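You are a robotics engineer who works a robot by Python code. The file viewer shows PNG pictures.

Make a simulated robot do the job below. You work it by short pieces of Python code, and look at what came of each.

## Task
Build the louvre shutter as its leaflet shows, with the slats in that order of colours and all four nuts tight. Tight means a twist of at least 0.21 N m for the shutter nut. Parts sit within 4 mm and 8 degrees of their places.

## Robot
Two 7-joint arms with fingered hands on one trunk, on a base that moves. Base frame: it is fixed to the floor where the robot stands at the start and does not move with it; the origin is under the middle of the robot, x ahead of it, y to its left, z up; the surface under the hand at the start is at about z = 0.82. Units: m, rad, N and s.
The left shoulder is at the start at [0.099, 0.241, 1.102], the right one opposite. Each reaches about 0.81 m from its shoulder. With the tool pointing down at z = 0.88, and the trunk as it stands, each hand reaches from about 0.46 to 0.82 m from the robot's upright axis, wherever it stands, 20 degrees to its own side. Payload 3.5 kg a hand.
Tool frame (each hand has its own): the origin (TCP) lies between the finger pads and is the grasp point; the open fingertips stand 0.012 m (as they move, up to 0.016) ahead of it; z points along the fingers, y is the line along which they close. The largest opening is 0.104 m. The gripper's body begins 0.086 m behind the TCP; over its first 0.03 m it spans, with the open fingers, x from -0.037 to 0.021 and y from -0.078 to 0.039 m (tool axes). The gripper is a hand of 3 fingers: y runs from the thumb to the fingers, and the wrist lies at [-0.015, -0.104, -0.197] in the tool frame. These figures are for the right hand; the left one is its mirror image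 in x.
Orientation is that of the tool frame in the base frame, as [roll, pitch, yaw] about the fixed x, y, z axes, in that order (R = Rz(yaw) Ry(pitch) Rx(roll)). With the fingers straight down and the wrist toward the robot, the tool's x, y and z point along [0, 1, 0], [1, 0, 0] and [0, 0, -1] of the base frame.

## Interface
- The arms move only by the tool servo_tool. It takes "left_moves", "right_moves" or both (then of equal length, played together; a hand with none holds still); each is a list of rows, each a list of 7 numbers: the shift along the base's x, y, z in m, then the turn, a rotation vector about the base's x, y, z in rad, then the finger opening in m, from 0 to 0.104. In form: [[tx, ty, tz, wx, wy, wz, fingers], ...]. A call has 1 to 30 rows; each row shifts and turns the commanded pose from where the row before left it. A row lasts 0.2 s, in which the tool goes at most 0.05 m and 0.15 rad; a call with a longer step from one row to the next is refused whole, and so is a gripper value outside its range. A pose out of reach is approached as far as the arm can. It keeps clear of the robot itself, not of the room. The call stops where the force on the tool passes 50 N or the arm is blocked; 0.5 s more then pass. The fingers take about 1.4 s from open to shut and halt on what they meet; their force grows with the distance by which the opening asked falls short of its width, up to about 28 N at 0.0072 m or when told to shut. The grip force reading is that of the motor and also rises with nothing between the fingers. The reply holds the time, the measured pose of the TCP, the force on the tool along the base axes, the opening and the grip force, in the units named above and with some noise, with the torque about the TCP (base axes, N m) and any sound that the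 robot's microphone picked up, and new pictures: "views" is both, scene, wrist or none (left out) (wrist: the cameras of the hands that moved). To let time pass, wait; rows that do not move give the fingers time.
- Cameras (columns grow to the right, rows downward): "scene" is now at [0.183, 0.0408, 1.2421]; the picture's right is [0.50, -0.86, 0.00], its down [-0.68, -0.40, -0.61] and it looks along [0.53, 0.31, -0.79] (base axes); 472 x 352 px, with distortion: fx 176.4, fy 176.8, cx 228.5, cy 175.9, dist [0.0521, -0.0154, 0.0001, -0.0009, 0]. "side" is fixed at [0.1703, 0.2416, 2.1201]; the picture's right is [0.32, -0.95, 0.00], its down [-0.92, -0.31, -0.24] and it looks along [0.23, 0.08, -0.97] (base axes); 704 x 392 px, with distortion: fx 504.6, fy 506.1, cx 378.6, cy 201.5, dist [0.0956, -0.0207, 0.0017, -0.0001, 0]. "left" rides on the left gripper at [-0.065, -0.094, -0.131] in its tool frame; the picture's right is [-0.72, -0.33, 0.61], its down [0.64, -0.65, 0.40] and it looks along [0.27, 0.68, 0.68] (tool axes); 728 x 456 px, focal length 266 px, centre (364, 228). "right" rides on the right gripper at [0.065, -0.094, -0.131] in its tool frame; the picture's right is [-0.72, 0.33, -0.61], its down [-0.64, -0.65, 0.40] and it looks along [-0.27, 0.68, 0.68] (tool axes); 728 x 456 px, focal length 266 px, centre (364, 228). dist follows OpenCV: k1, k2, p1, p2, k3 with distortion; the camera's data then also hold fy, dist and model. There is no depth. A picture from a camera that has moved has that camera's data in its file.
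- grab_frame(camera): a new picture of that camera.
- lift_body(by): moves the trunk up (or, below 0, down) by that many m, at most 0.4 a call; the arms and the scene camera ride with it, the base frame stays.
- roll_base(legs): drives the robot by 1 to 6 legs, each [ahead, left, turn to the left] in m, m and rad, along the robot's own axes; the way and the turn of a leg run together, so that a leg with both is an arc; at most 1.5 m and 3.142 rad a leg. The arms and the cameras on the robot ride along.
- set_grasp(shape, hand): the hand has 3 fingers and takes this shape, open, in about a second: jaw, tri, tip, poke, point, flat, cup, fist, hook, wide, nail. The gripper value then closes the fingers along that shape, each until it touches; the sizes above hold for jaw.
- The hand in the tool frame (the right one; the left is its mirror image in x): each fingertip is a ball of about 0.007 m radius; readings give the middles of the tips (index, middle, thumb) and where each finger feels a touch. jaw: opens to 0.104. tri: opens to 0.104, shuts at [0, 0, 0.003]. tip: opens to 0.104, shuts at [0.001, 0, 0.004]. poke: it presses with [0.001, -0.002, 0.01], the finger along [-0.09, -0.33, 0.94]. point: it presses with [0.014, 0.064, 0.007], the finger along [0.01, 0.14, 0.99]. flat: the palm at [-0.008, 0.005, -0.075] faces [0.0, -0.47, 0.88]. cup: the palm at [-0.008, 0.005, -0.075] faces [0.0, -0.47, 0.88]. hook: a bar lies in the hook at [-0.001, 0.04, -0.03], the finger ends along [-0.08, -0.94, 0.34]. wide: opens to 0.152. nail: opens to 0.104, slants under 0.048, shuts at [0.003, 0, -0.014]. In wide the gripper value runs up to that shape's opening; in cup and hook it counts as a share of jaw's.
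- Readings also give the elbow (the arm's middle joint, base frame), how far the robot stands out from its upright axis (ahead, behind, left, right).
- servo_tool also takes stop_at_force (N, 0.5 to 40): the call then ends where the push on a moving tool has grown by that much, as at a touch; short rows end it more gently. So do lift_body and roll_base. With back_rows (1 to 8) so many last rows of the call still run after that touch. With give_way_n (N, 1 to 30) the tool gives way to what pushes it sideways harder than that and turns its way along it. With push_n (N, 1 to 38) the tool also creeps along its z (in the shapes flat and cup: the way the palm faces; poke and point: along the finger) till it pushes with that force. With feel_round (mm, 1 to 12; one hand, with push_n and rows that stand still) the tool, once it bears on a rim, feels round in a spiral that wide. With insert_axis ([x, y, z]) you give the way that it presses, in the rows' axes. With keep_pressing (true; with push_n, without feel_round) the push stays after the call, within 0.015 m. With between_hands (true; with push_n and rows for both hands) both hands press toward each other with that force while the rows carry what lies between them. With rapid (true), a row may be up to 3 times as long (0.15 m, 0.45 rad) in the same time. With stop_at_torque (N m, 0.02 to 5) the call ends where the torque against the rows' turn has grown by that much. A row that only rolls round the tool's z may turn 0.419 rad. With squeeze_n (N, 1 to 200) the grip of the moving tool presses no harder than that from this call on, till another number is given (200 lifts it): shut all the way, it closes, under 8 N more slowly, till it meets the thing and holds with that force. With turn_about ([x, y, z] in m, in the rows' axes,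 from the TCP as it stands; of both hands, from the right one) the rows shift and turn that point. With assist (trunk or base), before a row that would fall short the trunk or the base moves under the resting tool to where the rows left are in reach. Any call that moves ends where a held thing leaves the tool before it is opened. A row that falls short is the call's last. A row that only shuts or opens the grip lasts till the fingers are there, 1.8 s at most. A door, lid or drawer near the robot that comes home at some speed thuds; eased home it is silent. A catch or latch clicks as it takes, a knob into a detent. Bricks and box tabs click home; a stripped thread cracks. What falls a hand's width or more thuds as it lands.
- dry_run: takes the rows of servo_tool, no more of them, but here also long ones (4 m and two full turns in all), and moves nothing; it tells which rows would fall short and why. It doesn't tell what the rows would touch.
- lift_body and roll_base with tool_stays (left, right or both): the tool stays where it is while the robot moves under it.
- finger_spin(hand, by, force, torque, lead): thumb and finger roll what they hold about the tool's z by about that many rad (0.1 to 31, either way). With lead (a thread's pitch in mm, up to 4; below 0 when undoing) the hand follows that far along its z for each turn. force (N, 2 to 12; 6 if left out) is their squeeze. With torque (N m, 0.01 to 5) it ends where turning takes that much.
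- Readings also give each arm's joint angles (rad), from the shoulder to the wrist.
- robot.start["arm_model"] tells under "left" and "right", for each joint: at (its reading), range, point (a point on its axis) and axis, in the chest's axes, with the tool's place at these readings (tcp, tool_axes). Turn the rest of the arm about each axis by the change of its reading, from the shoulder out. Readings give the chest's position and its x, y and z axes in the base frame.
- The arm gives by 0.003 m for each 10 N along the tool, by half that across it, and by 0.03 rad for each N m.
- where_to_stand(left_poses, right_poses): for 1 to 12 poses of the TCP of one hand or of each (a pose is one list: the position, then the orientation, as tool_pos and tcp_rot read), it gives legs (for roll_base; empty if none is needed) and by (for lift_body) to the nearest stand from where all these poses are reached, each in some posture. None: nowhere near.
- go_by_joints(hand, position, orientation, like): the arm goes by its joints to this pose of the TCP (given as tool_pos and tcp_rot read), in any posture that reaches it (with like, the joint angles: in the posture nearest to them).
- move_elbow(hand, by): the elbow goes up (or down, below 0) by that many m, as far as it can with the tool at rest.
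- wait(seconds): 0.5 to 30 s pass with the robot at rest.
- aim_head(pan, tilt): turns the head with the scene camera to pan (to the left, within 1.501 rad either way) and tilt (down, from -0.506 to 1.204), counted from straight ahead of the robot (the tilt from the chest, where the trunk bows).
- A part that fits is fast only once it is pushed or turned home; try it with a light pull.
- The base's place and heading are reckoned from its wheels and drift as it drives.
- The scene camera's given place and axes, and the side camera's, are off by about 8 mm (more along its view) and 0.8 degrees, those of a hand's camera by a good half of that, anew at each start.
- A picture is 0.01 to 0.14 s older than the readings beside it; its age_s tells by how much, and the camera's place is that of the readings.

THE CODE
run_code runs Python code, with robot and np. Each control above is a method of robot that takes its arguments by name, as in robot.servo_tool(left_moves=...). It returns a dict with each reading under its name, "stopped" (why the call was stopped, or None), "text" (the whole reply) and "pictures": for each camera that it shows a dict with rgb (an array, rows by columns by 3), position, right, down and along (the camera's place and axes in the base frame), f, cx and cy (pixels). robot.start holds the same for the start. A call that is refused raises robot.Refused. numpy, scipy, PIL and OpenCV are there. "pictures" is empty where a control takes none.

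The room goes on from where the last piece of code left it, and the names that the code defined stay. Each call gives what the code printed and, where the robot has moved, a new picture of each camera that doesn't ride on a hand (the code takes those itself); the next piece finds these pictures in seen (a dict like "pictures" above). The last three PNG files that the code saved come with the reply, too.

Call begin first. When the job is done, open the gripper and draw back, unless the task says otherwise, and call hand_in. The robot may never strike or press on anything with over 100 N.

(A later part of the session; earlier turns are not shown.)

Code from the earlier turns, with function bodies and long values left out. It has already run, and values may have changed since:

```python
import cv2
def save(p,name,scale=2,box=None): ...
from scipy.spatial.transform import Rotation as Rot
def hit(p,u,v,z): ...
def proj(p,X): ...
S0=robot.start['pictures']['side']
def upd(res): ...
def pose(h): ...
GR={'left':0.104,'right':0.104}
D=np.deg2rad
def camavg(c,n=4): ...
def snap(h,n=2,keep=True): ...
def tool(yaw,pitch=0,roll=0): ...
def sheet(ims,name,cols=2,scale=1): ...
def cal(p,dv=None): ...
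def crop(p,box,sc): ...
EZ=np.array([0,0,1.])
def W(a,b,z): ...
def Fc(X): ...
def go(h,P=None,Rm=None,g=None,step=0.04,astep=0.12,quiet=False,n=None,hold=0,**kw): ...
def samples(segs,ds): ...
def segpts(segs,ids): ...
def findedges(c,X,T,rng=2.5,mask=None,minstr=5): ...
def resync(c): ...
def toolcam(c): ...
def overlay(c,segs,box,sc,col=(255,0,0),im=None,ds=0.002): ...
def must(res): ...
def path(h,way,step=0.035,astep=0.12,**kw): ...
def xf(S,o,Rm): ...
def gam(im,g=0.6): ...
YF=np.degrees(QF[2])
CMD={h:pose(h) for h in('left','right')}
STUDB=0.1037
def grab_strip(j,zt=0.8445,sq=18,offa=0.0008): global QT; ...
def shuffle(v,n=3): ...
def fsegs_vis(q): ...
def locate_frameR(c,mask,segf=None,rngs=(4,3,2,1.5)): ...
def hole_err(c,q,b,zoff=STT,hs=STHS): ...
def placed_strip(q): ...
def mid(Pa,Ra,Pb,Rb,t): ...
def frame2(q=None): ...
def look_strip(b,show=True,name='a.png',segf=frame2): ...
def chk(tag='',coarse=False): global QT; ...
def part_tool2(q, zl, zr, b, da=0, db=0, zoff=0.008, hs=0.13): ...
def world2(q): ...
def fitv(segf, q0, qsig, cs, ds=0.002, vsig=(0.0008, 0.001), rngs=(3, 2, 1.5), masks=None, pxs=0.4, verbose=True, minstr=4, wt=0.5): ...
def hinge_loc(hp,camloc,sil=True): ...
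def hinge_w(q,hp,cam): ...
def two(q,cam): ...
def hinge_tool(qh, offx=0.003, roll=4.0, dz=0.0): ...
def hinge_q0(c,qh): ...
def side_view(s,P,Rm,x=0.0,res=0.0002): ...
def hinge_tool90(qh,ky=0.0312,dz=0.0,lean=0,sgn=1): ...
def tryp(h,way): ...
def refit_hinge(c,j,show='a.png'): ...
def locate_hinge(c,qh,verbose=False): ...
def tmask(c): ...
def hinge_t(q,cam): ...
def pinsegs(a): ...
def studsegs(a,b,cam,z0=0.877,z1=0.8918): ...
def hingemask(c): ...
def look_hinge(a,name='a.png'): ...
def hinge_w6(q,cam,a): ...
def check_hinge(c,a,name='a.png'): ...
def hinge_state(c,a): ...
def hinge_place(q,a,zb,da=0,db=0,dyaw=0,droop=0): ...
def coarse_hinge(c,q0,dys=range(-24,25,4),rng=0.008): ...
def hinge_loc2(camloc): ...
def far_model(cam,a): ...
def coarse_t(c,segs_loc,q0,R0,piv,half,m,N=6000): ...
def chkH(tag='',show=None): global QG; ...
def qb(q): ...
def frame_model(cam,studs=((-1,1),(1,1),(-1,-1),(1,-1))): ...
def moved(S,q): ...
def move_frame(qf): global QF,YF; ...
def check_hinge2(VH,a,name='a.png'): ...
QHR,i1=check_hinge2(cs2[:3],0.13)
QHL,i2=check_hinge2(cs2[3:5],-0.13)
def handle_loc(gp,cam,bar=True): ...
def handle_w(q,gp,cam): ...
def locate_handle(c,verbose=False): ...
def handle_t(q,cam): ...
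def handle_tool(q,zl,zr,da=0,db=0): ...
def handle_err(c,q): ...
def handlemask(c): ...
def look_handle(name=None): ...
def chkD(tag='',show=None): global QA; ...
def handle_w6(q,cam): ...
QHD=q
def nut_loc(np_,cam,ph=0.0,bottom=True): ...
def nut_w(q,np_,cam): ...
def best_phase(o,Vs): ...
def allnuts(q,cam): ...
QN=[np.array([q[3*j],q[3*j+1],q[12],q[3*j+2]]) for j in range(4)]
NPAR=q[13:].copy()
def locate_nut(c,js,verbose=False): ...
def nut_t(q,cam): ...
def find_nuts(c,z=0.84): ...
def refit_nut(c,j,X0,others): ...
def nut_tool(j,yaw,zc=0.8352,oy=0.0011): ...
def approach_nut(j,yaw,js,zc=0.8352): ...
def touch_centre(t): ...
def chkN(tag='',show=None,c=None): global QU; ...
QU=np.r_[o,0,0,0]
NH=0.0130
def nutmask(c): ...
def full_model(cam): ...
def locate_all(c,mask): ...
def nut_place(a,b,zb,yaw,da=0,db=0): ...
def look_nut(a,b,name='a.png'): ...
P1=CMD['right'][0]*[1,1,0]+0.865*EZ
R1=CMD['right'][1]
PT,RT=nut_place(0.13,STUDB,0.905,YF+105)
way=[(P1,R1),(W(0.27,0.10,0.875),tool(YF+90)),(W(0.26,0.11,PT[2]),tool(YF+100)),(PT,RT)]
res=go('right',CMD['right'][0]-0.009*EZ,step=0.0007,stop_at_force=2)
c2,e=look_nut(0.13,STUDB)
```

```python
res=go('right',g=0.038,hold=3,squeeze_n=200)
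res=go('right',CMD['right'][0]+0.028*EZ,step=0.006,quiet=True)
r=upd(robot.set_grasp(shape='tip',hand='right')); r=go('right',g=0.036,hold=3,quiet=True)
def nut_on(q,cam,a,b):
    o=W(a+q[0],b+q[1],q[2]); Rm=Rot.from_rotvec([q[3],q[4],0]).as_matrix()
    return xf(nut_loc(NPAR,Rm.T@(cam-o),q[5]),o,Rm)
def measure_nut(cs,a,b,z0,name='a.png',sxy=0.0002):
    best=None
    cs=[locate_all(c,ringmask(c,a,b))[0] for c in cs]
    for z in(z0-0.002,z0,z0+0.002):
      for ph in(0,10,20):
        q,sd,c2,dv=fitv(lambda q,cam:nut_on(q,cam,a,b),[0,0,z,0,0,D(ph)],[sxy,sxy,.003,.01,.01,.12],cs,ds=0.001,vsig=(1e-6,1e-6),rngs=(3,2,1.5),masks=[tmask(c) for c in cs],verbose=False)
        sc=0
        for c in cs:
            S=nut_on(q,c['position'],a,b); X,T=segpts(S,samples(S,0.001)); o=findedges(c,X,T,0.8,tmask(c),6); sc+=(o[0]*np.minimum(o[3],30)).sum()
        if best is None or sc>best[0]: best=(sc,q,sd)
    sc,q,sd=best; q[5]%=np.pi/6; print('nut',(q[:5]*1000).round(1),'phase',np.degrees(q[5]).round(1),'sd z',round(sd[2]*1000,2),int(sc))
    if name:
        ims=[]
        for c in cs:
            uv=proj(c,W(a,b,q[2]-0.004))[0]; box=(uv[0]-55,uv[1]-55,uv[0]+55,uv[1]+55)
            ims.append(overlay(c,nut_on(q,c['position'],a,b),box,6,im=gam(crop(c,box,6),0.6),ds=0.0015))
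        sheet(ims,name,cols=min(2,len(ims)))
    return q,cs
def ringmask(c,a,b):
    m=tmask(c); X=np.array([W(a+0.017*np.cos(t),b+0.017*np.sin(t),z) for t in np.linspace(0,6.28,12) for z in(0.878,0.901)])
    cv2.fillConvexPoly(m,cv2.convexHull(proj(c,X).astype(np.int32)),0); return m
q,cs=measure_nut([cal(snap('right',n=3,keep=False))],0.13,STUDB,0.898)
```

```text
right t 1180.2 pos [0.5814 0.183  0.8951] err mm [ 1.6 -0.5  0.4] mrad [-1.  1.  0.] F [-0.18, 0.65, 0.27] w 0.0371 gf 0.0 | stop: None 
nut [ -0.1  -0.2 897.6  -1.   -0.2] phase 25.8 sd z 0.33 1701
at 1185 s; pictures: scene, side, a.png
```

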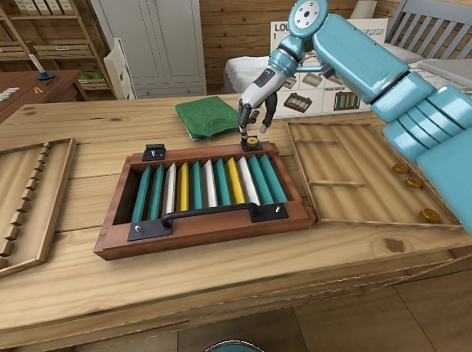

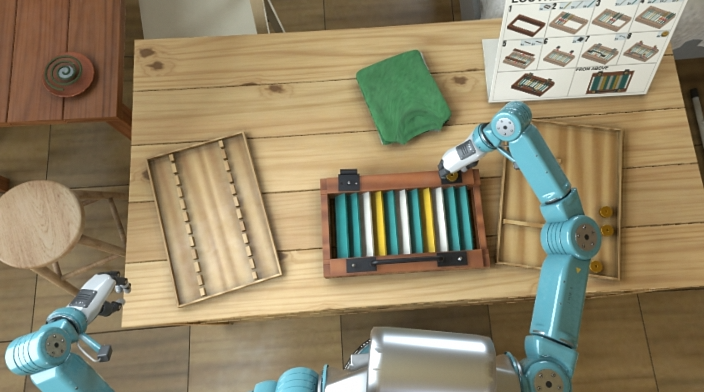

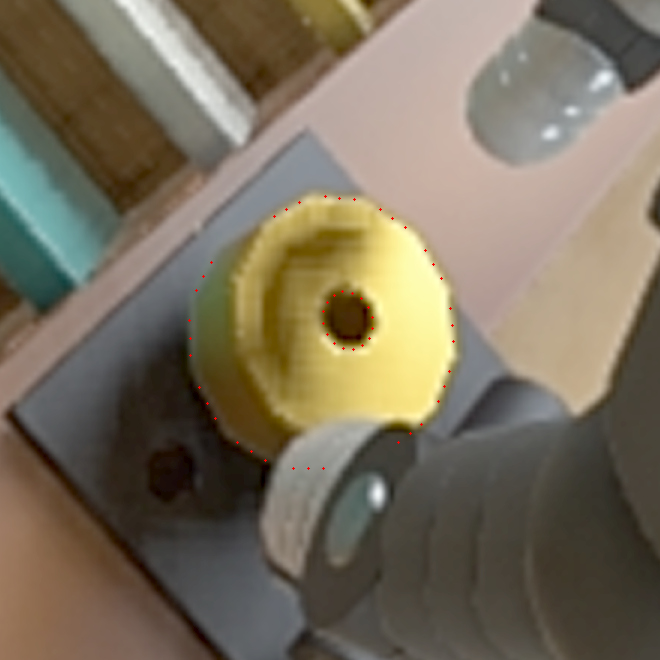

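```python
def spin_pose(a,b,zc,yaw,oy=0.0005):
    Rm=tool(yaw); return W(a,b,zc)-Rm@np.array([0.0003,oy,0.0035]),Rm
def to_spin(a,b,zc,yaw,hover=0.016):
    P,Rm=spin_pose(a,b,zc,yaw)
    path('right',[(P+hover*EZ,Rm)],step=0.01,astep=0.08)
    c=cal(snap('right',keep=False)); c,dv=locate_all(c,ringmask(c,a,b)); resync(c)
    must(go('right',P+0.003*EZ,Rm,step=0.003,stop_at_force=2.5,quiet=True))
    c=cal(snap('right',keep=False)); c,dv=locate_all(c,ringmask(c,a,b)); resync(c)
    go('right',P,Rm,step=0.001,stop_at_force=2.5,quiet=True)
    c=cal(snap('right',keep=False)); c,dv=locate_all(c,ringmask(c,a,b)); resync(c)
    print('pinch centre off (a,b,z mm)',((Fc(c['tcp'])-Fc(P))*1000).round(1),c['state']['right_mean force'],c['state'].get('right_touch')); return c
def spin(**k):
    r=upd(robot.finger_spin(hand='right',**k)); CMD['right']=pose('right'); GR['right']=r['right_gripper_width']
    L=r['text'].split('\n'); print([l for l in L if not l.startswith(('left','trunk','robot x','stands','chest','head','right_joint','right_elbow','right joints'))]); return r
c=to_spin(0.13,STUDB,0.892,YF+90)
q,cs=measure_nut([c],0.13,STUDB,0.8976,'b.png')
r=spin(by=6.3,lead=1.0,torque=0.12)
c=cal(snap('right',n=3,keep=False)); q,cs=measure_nut([c],0.13,STUDB,0.897); print(Fc(cs[0]['tcp']))
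```

```text
pinch centre off (a,b,z mm) [ 0.2  1.  -0.3] [-0.23, -0.16, -0.22] None
nut [ -0.2  -0.2 898.3   2.6   2.6] phase 25.1 sd z 0.32 1047
['t: 1211.1', 'right_tool_pos: [0.5812, 0.1817, 0.8955]', 'right_tcp_rot: [3.139, 0.0, -2.751]', 'right_force: [-0.6, 0.6, -0.3]', 'right_mean force: [0.02, 1.18, -0.06]', 'right_moment: [0.0, -0.02, -0.02]', 'right_gripper_width: 0.0368', 'right_finger_force: 0.1', 'right_shape: tip', 'right_fingertips: [[0.0059, 0.0247, 0.0035], [-0.0092, -0.0025, -0.0464], [-0.0053, -0.0239, 0.0025]]', 'fingers rolled: 6.266', 'strokes: 9']
nut [ -0.1  -0.2 897.3  -0.6   0.6] phase 14.3 sd z 0.32 1026
[0.1304 0.1052 0.8942]
at 1212 s; pictures: scene, side, b.png, a.png
```

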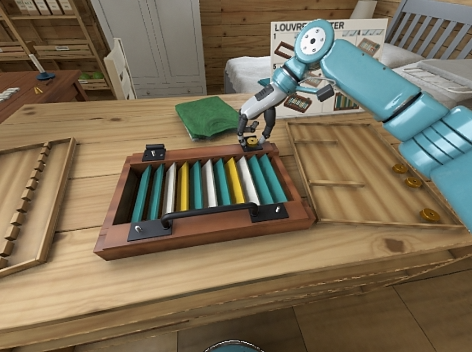

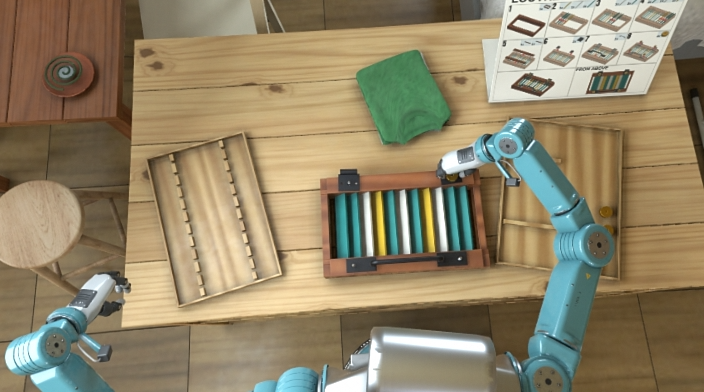

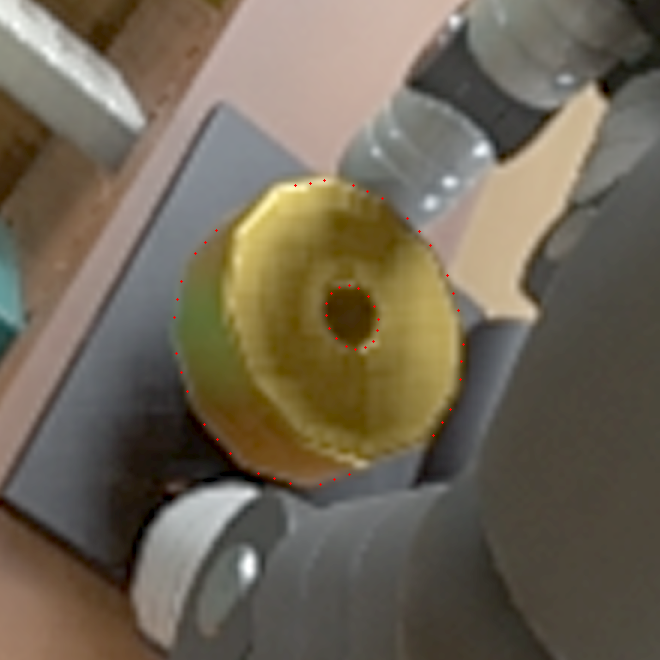

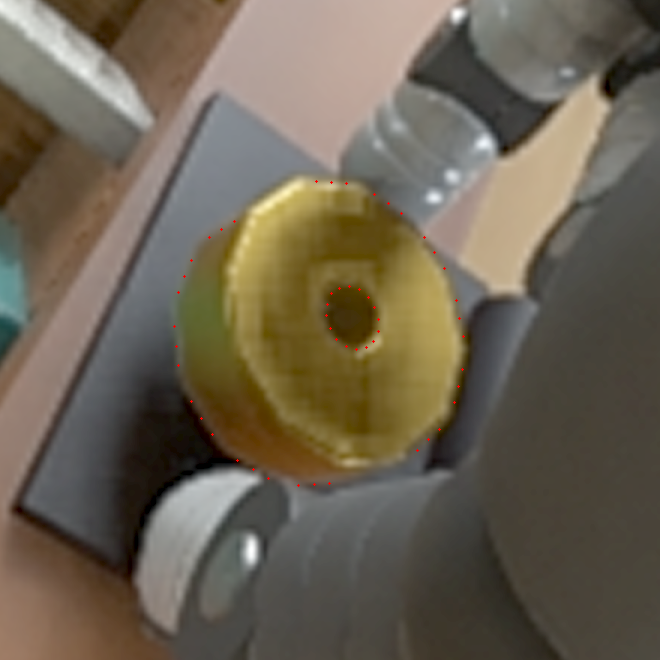

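```python
r=spin(by=20,lead=0.5,torque=0.12)
c=cal(snap('right',n=3,keep=False)); q,cs=measure_nut([c],0.13,STUDB,0.894); print(Fc(cs[0]['tcp']))
```

```text
['t: 1281.3', 'right_tool_pos: [0.5819, 0.1826, 0.8904]', 'right_tcp_rot: [-3.141, -0.005, 2.989]', 'right_force: [-0.5, -1.8, 1.2]', 'right_mean force: [0.17, -0.22, 1.83]', 'right_moment: [0.0, -0.01, 0.01]', 'right_gripper_width: 0.0339', 'right_finger_force: 0.1', 'right_shape: tip', 'right_fingertips: [[0.0017, 0.0213, 0.0027], [-0.0081, -0.0048, -0.0499], [0.0015, -0.0213, 0.0021]]', 'right_touch: [[0.002, 0.0176, 0.0057], -, [0.0021, -0.015, 0.0021]]', 'fingers rolled: 15.568', 'strokes: 24', 'stopped: the twist at the wrist rose to the torque asked for']
nut [ -0.1  -0.1 894.4   0.5  -1.6] phase 1.8 sd z 0.32 1089
[0.1298 0.1044 0.8914]
at 1282 s; pictures: scene, side, a.png
```

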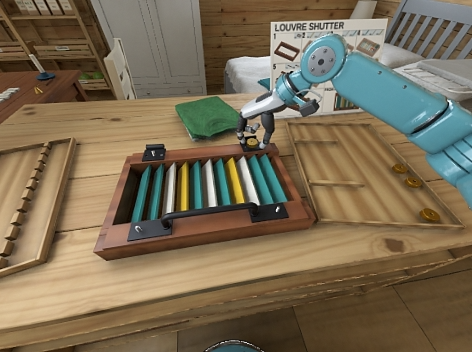

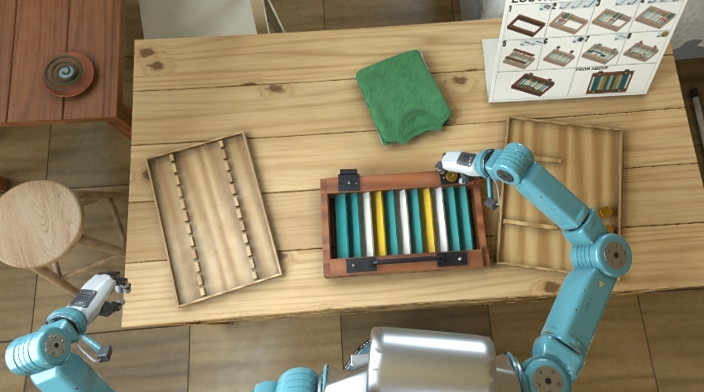

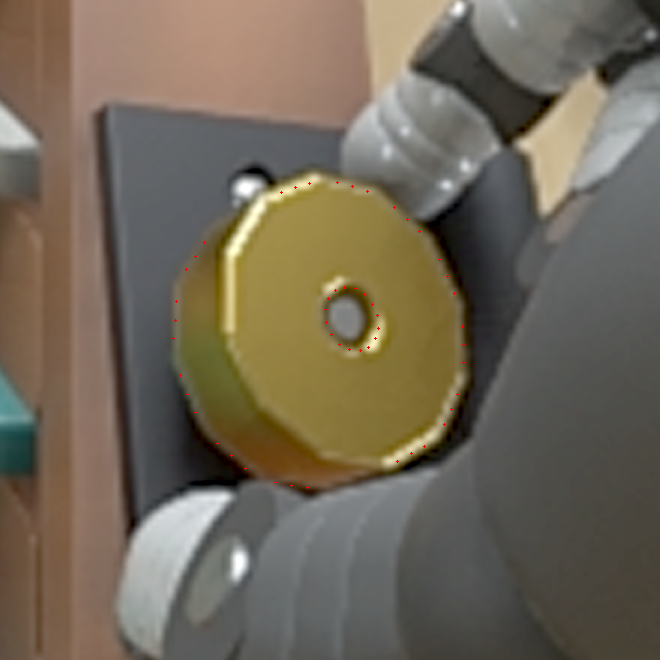

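```python
res=go('right',g=0.042,hold=3)
res=go('right',CMD['right'][0]+0.03*EZ,step=0.006,quiet=True)
V=[cal(snap('right',n=3,keep=False))]
# low views: tilt the hand so the camera comes down near the strip level
def cam_pose(target,camdir_yaw,elev,dist,aim=(250,300)):
    # right-hand pose that puts the camera at target+dist*dir, target at pixel aim, picture upright-ish
    ct=toolcam(V[0]); d=np.array([np.cos(D(camdir_yaw))*np.cos(D(elev)),np.sin(D(camdir_yaw))*np.cos(D(elev)),np.sin(D(elev))]); C=target+dist*d
    r_=ct['along']+ct['right']*(aim[0]-ct['cx'])/ct['f']+ct['down']*(aim[1]-ct['cy'])/ct['f']; r_/=np.linalg.norm(r_)
    Rm=Rot.align_vectors([-d,-EZ],[r_,[0,0,1]],weights=[1000,1])[0].as_matrix()
    return C-Rm@ct['position'],Rm
T=W(0.13,STUDB,0.884)
for yaw,el,dist,aim in((YF-110,14,0.24,(200,330)),(YF-110,20,0.2,(200,330)),(YF+180,20,0.22,(200,330)),(YF-140,16,0.24,(250,380))):
    P,Rm=cam_pose(T,yaw,el,dist,aim); print(Fc(P).round(3),Fc(P+Rm@np.array([-0.015,-0.104,-0.197])).round(3),Rm[:,2].round(2),tryp('right',[(P,Rm)]))
```

```text
right t 1282.9 pos [0.5815 0.1827 0.891 ] err mm [-0.4  0.1  0.6] mrad [ 1. -0. -2.] F [0.01, -0.65, 1.97] w 0.0433 gf 0.0 | stop: None 
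[0.209 0.109 0.978] [0.43  0.076 0.977] [-0.04  0.9  -0.43] (True, '')
[0.165 0.125 0.972] [0.384 0.093 0.993] [-0.04  0.85 -0.52] (True, '')
[0.162 0.06  0.979] [ 0.207 -0.158  1.   ] [ 0.79  0.33 -0.52] (False, 'right hand would fall short: row 25, 27 (row 25: joint 4 at its end (1 is at the shoulder); short by 0.003 m and 0.035 rad; the la')
[0.138 0.017 0.958] [ 0.332 -0.06   1.037] [ 0.38  0.74 -0.55] (True, '')
at 1285 s; pictures: scene, side
```

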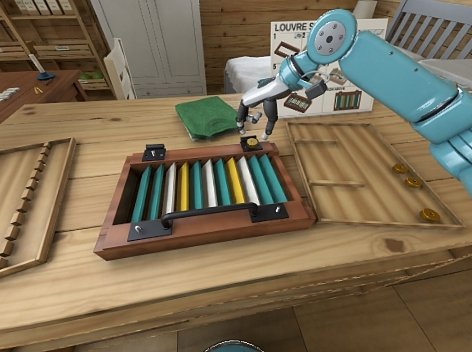

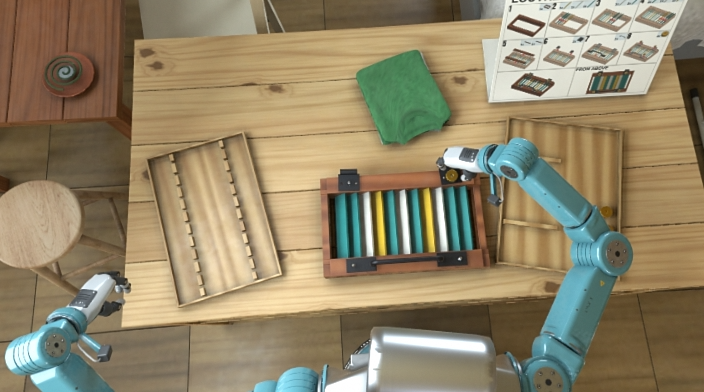

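```python
P,Rm=cam_pose(T,YF-115,15,0.16,(220,300)); print(Fc(P).round(3),Fc(P+Rm@np.array([-0.015,-0.104,-0.197])).round(3),Fc(P+Rm@np.array([0.065,-0.094,-0.131])).round(3))
way=[(W(0.14,0.10,0.975),CMD['right'][1]),(P+0.02*EZ,Rm),(P,Rm)]
path('right',way,step=0.02,astep=0.08)
c=cal(snap('right',n=4,keep=False)); V.append(c); print(c['state']['right_elbow'])
q,cs=measure_nut(V,0.13,STUDB,0.893,'b.png')
uv=proj(c,T)[0]; box=(uv[0]-70,uv[1]-60,uv[0]+70,uv[1]+60); save(gam(crop(c,box,8),0.5),'a.png',1)
```

```text
[0.144 0.147 0.939] [0.357 0.082 0.958] [0.273 0.033 0.921]
[0.4243, -0.1891, 0.8814]
nut [  0.   -0.  894.2  -9.7  -0.8] phase 5.8 sd z 0.07 3281
at 1291 s; pictures: scene, side, b.png, a.png
```

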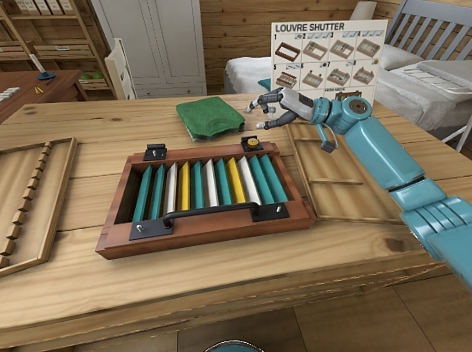

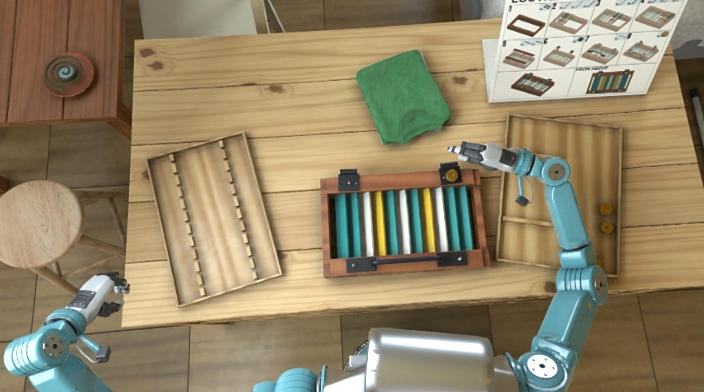

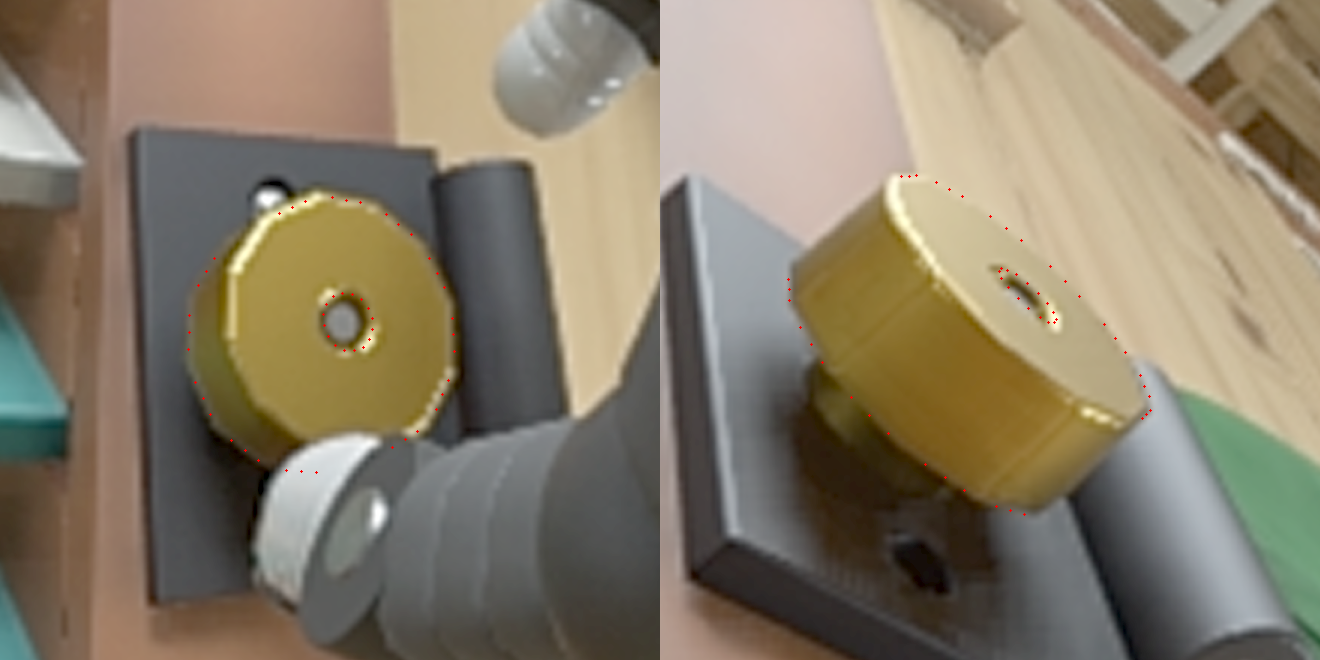

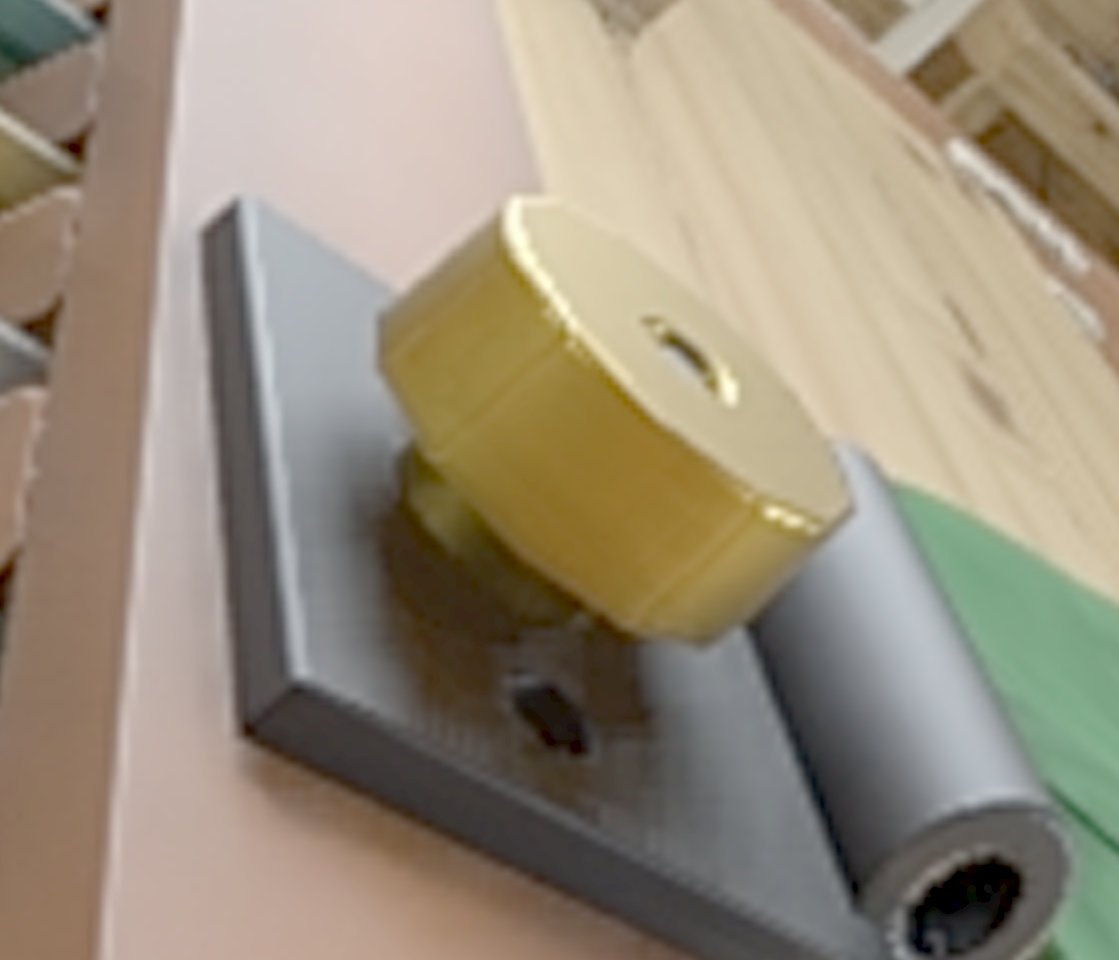

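```python
P0,R0=CMD['right']
way=[(P0+0.025*EZ,R0),(W(0.14,0.10,0.985),tool(YF+60))]
print(tryp('right',way))
r=go('right',P0+0.025*EZ,R0,step=0.01); print(r['right_elbow'])
r=go('right',W(0.14,0.10,0.985),tool(YF+60),step=0.02,astep=0.1); print(r['right_elbow'])
```

```text
(True, '')
right t 1291.6 pos [0.6227 0.1856 0.9634] err mm [-2.9 -0.9 -1. ] mrad [-5.  4. -1.] F [0.6, -0.3, 0.2] w 0.0423 gf 0.0 | stop: None 
[0.4305, -0.1923, 0.8952]
right t 1294.3 pos [0.5791 0.1713 0.9854] err mm [-1.1 -0.7  0.4] mrad [-2. -2. -0.] F [0.3, 0.5, 0.0] w 0.0423 gf 0.0 | stop: None 
[0.4765, -0.1563, 1.0488]
at 1294 s; pictures: scene, side
```

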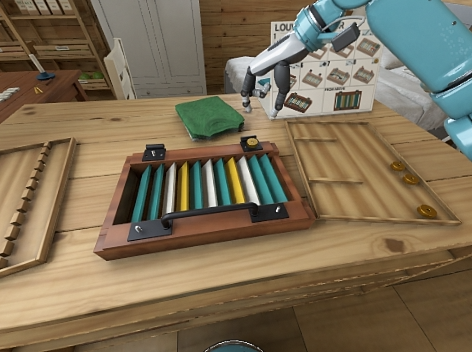

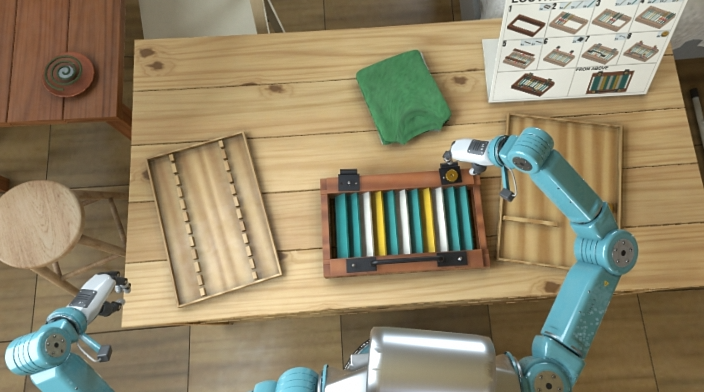

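```python
sd_=camavg('side',4)
from PIL import Image
def up(im,box,k): return np.array(Image.fromarray(im).crop(box).resize(((box[2]-box[0])*k,(box[3]-box[1])*k),Image.BICUBIC))
box=(480,100,640,290)
A=up(S0['rgb'],box,4);B=up(sd_['rgb'],box,4)
Image.fromarray(np.hstack([A,B])).save('a.png')
sc_=camavg('scene',4)
ims=overlay(sc_,sum([nut_w(QN[j],NPAR,sc_['position']) for j in(0,1,3)],[]),(360,140,470,240),8,ds=0.002)
save(ims,'b.png',1)
```

```text
at 1294 s; pictures: a.png, b.png
```

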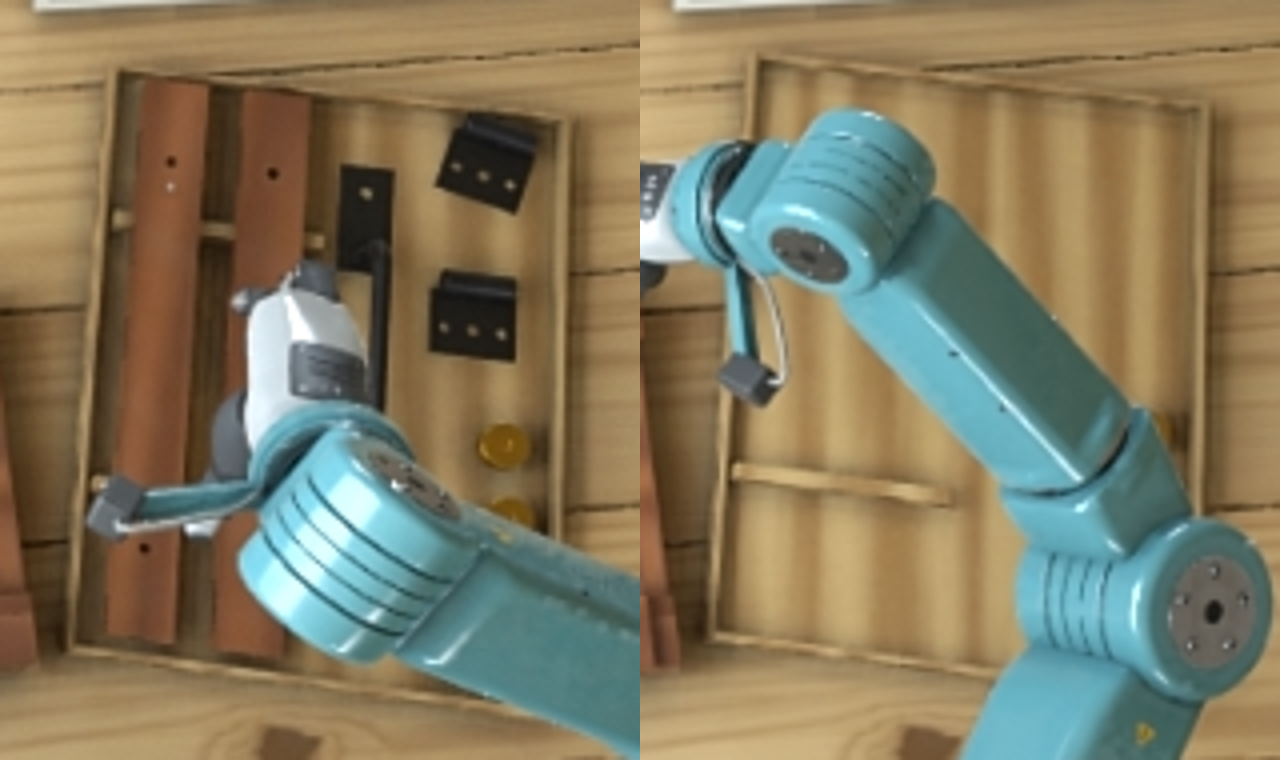

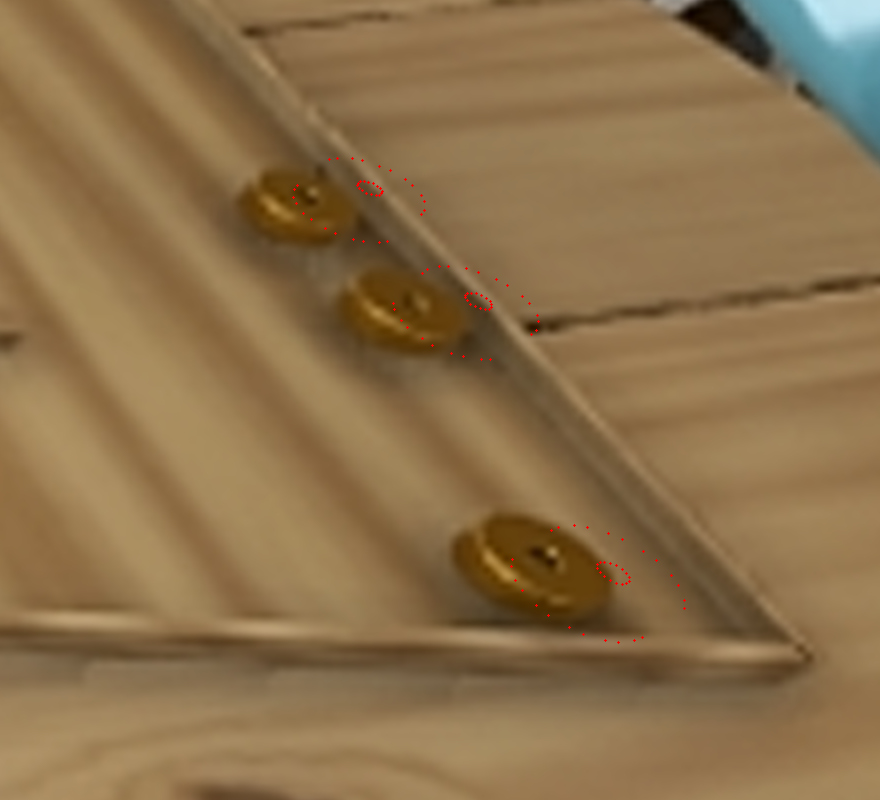

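```python
go('right',W(0.13,STUDB,0.96),tool(YF+100),g=0.036,step=0.015,astep=0.1)
c=cal(snap('right',n=3,keep=False))
q,cs=measure_nut([c],0.13,STUDB,0.8942)
resync(cs[0])
c=to_spin(0.13,STUDB,0.890,YF+100)
q,cs=measure_nut([c],0.13,STUDB,0.8942,name='b.png')
print(c['state']['right_elbow'])
```

```text
right t 1296.1 pos [0.5773 0.1813 0.9604] err mm [-2.4 -1.4  0.4] mrad [ 0.  5. -0.] F [-0.4, 0.8, 0.0] w 0.0344 gf 0.1 | stop: None 
nut [ -0.1  -0.2 895.2  -1.5   2. ] phase 5.2 sd z 0.46 1586
pinch centre off (a,b,z mm) [ 0.3  0.4 -0.3] [-0.21, -0.3, -0.11] None
nut [  0.    0.  893.7  -1.   -1.1] phase 19.7 sd z 0.33 977
[0.481, -0.1088, 1.0078]
at 1302 s; pictures: scene, side, a.png, b.png
```

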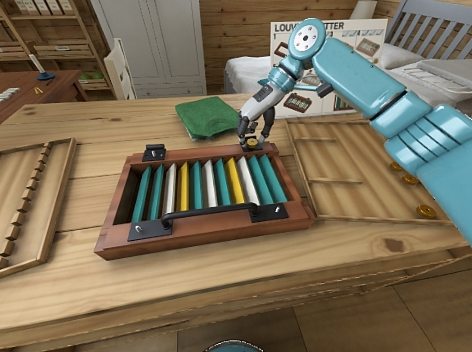

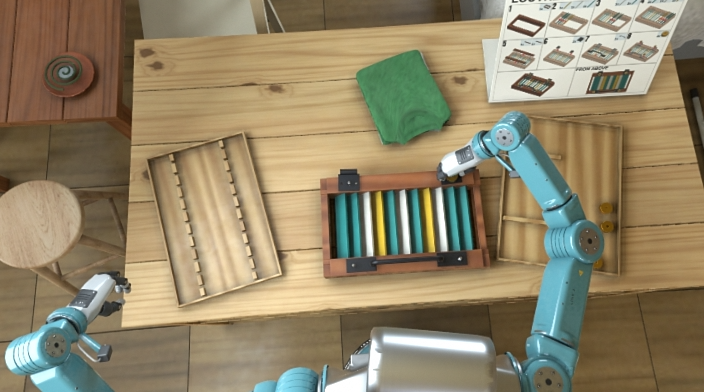

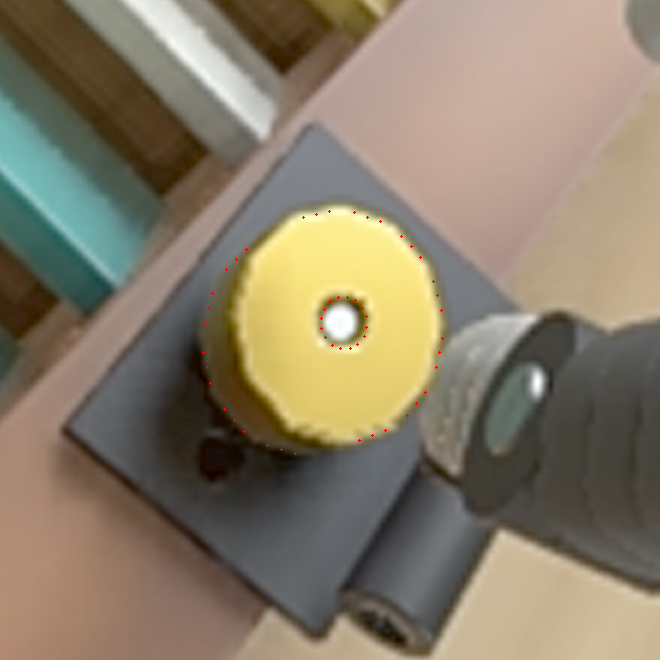

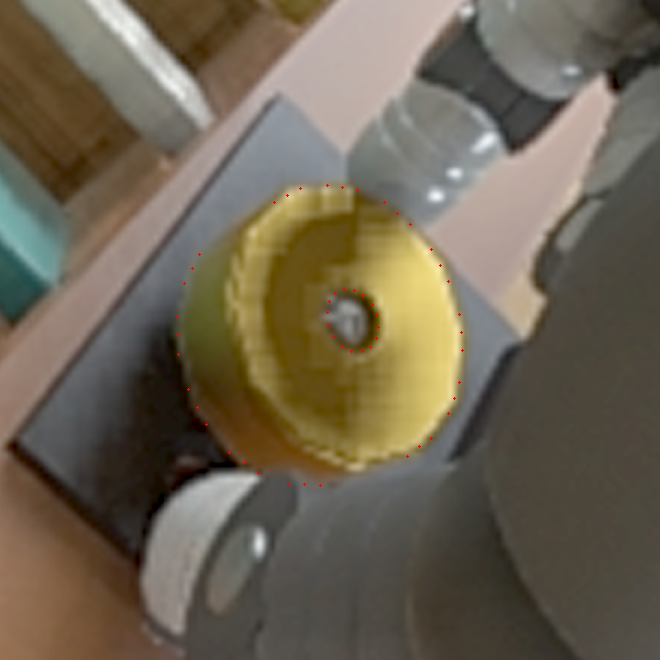

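```python
P_b,R_b=pose('right')
r=spin(by=3.0,torque=0.28,lead=1.0,force=8)
P_a,R_a=pose('right'); print(Fc(P_a)-Fc(P_b), np.degrees(Rot.from_matrix(R_a@R_b.T).as_rotvec()))
c=cal(snap('right',n=3,keep=False))
q,cs=measure_nut([c],0.13,STUDB,0.8942,name='b.png')
```

```text
['t: 1315.3', 'right_tool_pos: [0.5798, 0.1839, 0.8928]', 'right_tcp_rot: [-3.141, 0.006, -2.565]', 'right_force: [-0.6, -0.3, -0.1]', 'right_mean force: [-0.05, 0.22, -0.02]', 'right_moment: [0.01, 0.01, -0.03]', 'right_gripper_width: 0.033', 'right_finger_force: 0.0', 'right_shape: tip', 'right_fingertips: [[0.0078, 0.024, 0.0039], [-0.0086, -0.0032, -0.0484], [-0.0081, -0.0228, 0.0031]]', 'fingers rolled: 3.002', 'strokes: 5']
[-0.0004  0.0001 -0.0002] [0. 0. 0.]
nut [ -0.   -0.1 893.2   1.4   0.6] phase 16.8 sd z 0.37 401
at 1316 s; pictures: scene, side, b.png
```

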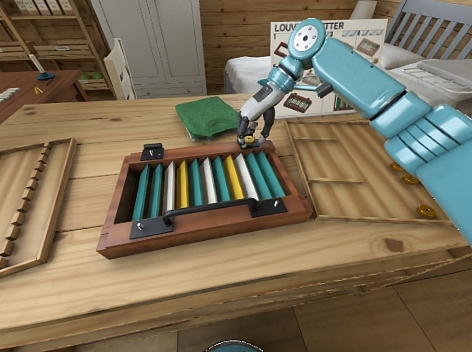

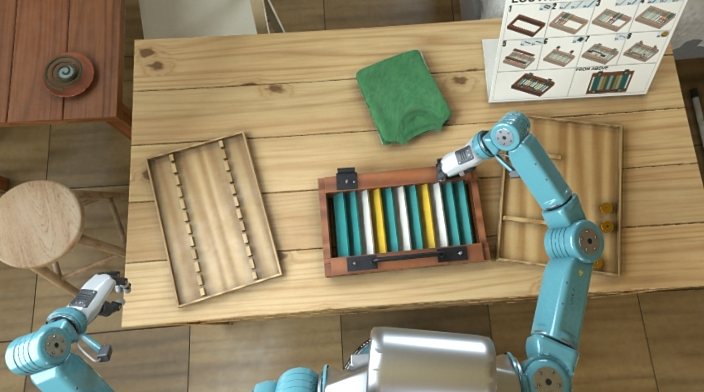

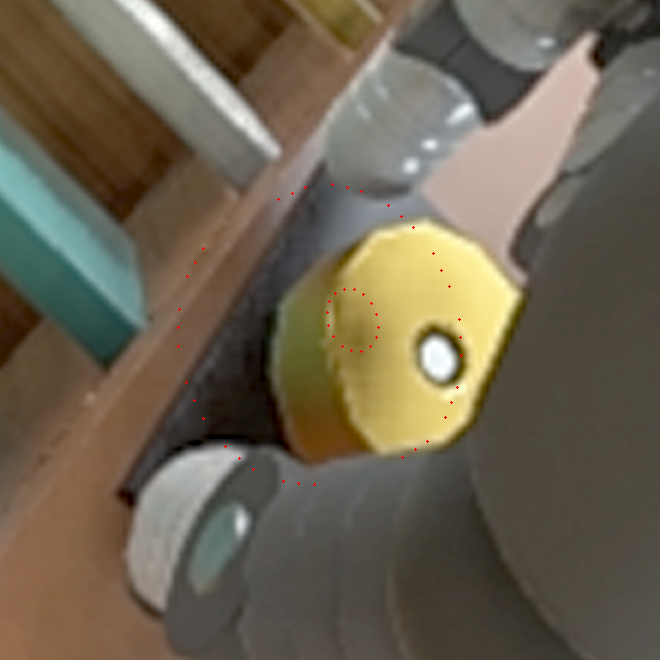

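```python
P0,R0=CMD['right']
go('right',P0+0.07*EZ,R0,step=0.008,stop_at_force=4)
cF1=cal(snap('right',n=3,keep=False))
save(overlay(cF1,full_model(cF1['position']),(0,0,728,456),2,ds=0.003),'a.png',1)
```

```text
right t 1319.1 pos [0.5805 0.1826 0.9638] err mm [ 0.7 -1.3  1. ] mrad [0. 0. 0.] F [-0.6, 0.7, 0.5] w 0.0323 gf 0.0 | stop: None
at 1320 s; pictures: scene, side, a.png
```

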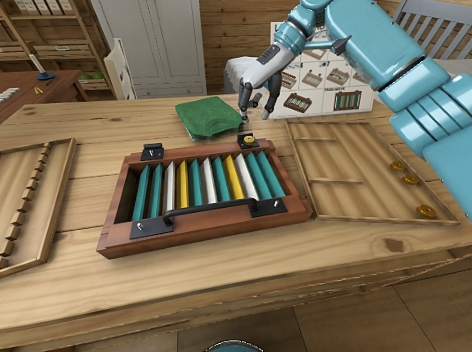

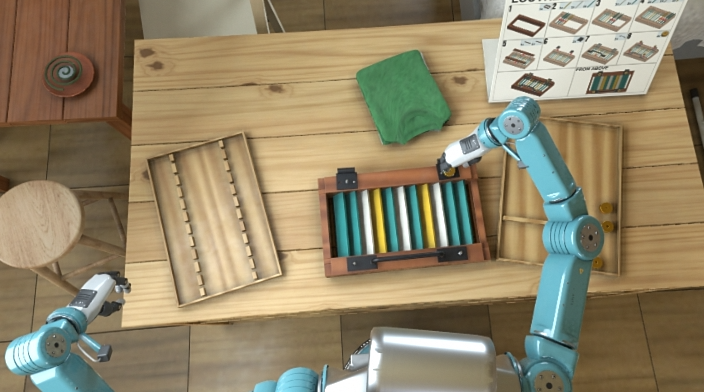

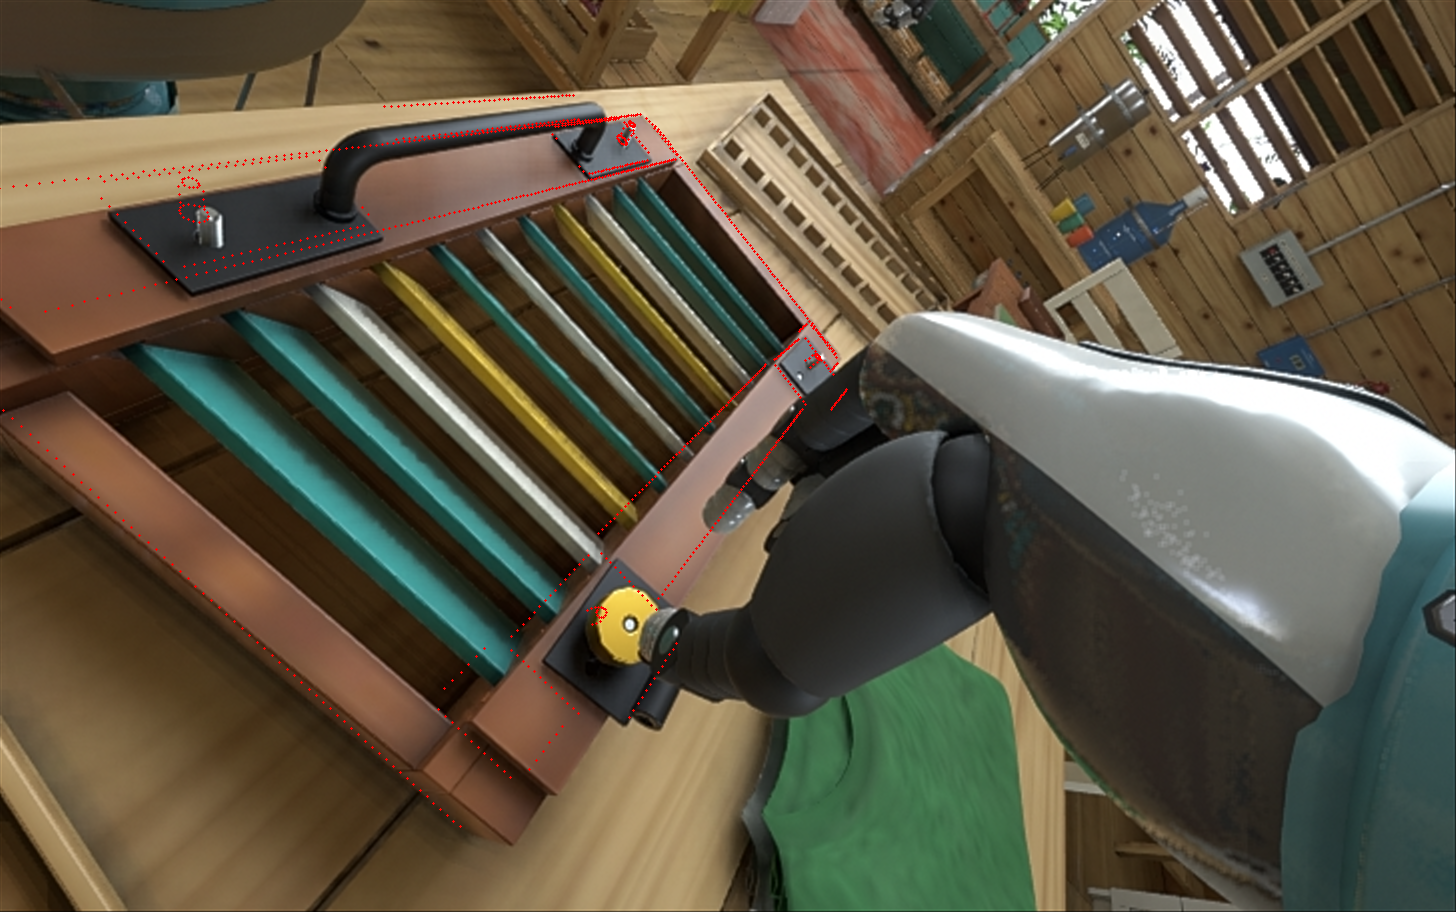

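```python
p1=Fc(hit(cF1,629/2,624/2,0.893)); p2=Fc(hit(cF1,208/2,212/2,0.893)); print(p1,p2)
def refit_frame(cs,q0=(0,0,0),rngs=(6,4,3,2,1.5),masks=None,name='a.png',apply=True):
    if masks is None: masks=[tmask(c) for c in cs]
    q,sd,c2,dv=fitv(lambda q,cam:moved(full_model(cam),q),list(q0),[.004,.004,.02],cs,ds=0.003,vsig=(0.0005,0.001),rngs=rngs,masks=masks)
    print('frame moved a,b mm, deg',(q[:2]*1000).round(1),np.degrees(q[2]).round(2),(dv*1000).round(1))
    if apply: move_frame(q)
    if name: save(overlay(c2[0],full_model(c2[0]['position']) if apply else moved(full_model(c2[0]['position']),q),(0,0,728,456),2,ds=0.003),name,1)
    return q,c2
d1=p1[:2]-[0.13,STUDB]; d2=p2[:2]-[0.13,-STUDB]; th=-(d1[0]-d2[0])/(2*STUDB); m_=(d1+d2)/2
q0=[m_[0],m_[1]-th*0.13,th]; print(q0)
q,c2=refit_frame([cF1],q0,apply=False)
```

```text
[0.1249 0.1159 0.893 ] [ 0.1327 -0.0919  0.893 ]
[np.float64(-0.001209421399874823), np.float64(0.0070640730855870216), np.float64(0.03776052371998568)]
n [746] med [0.24]
frame moved a,b mm, deg [-0.2  7.4] 2.03 [[-0.   0.  -1.1  0.7  1.3  0. ]]
at 1320 s; pictures: a.png
```

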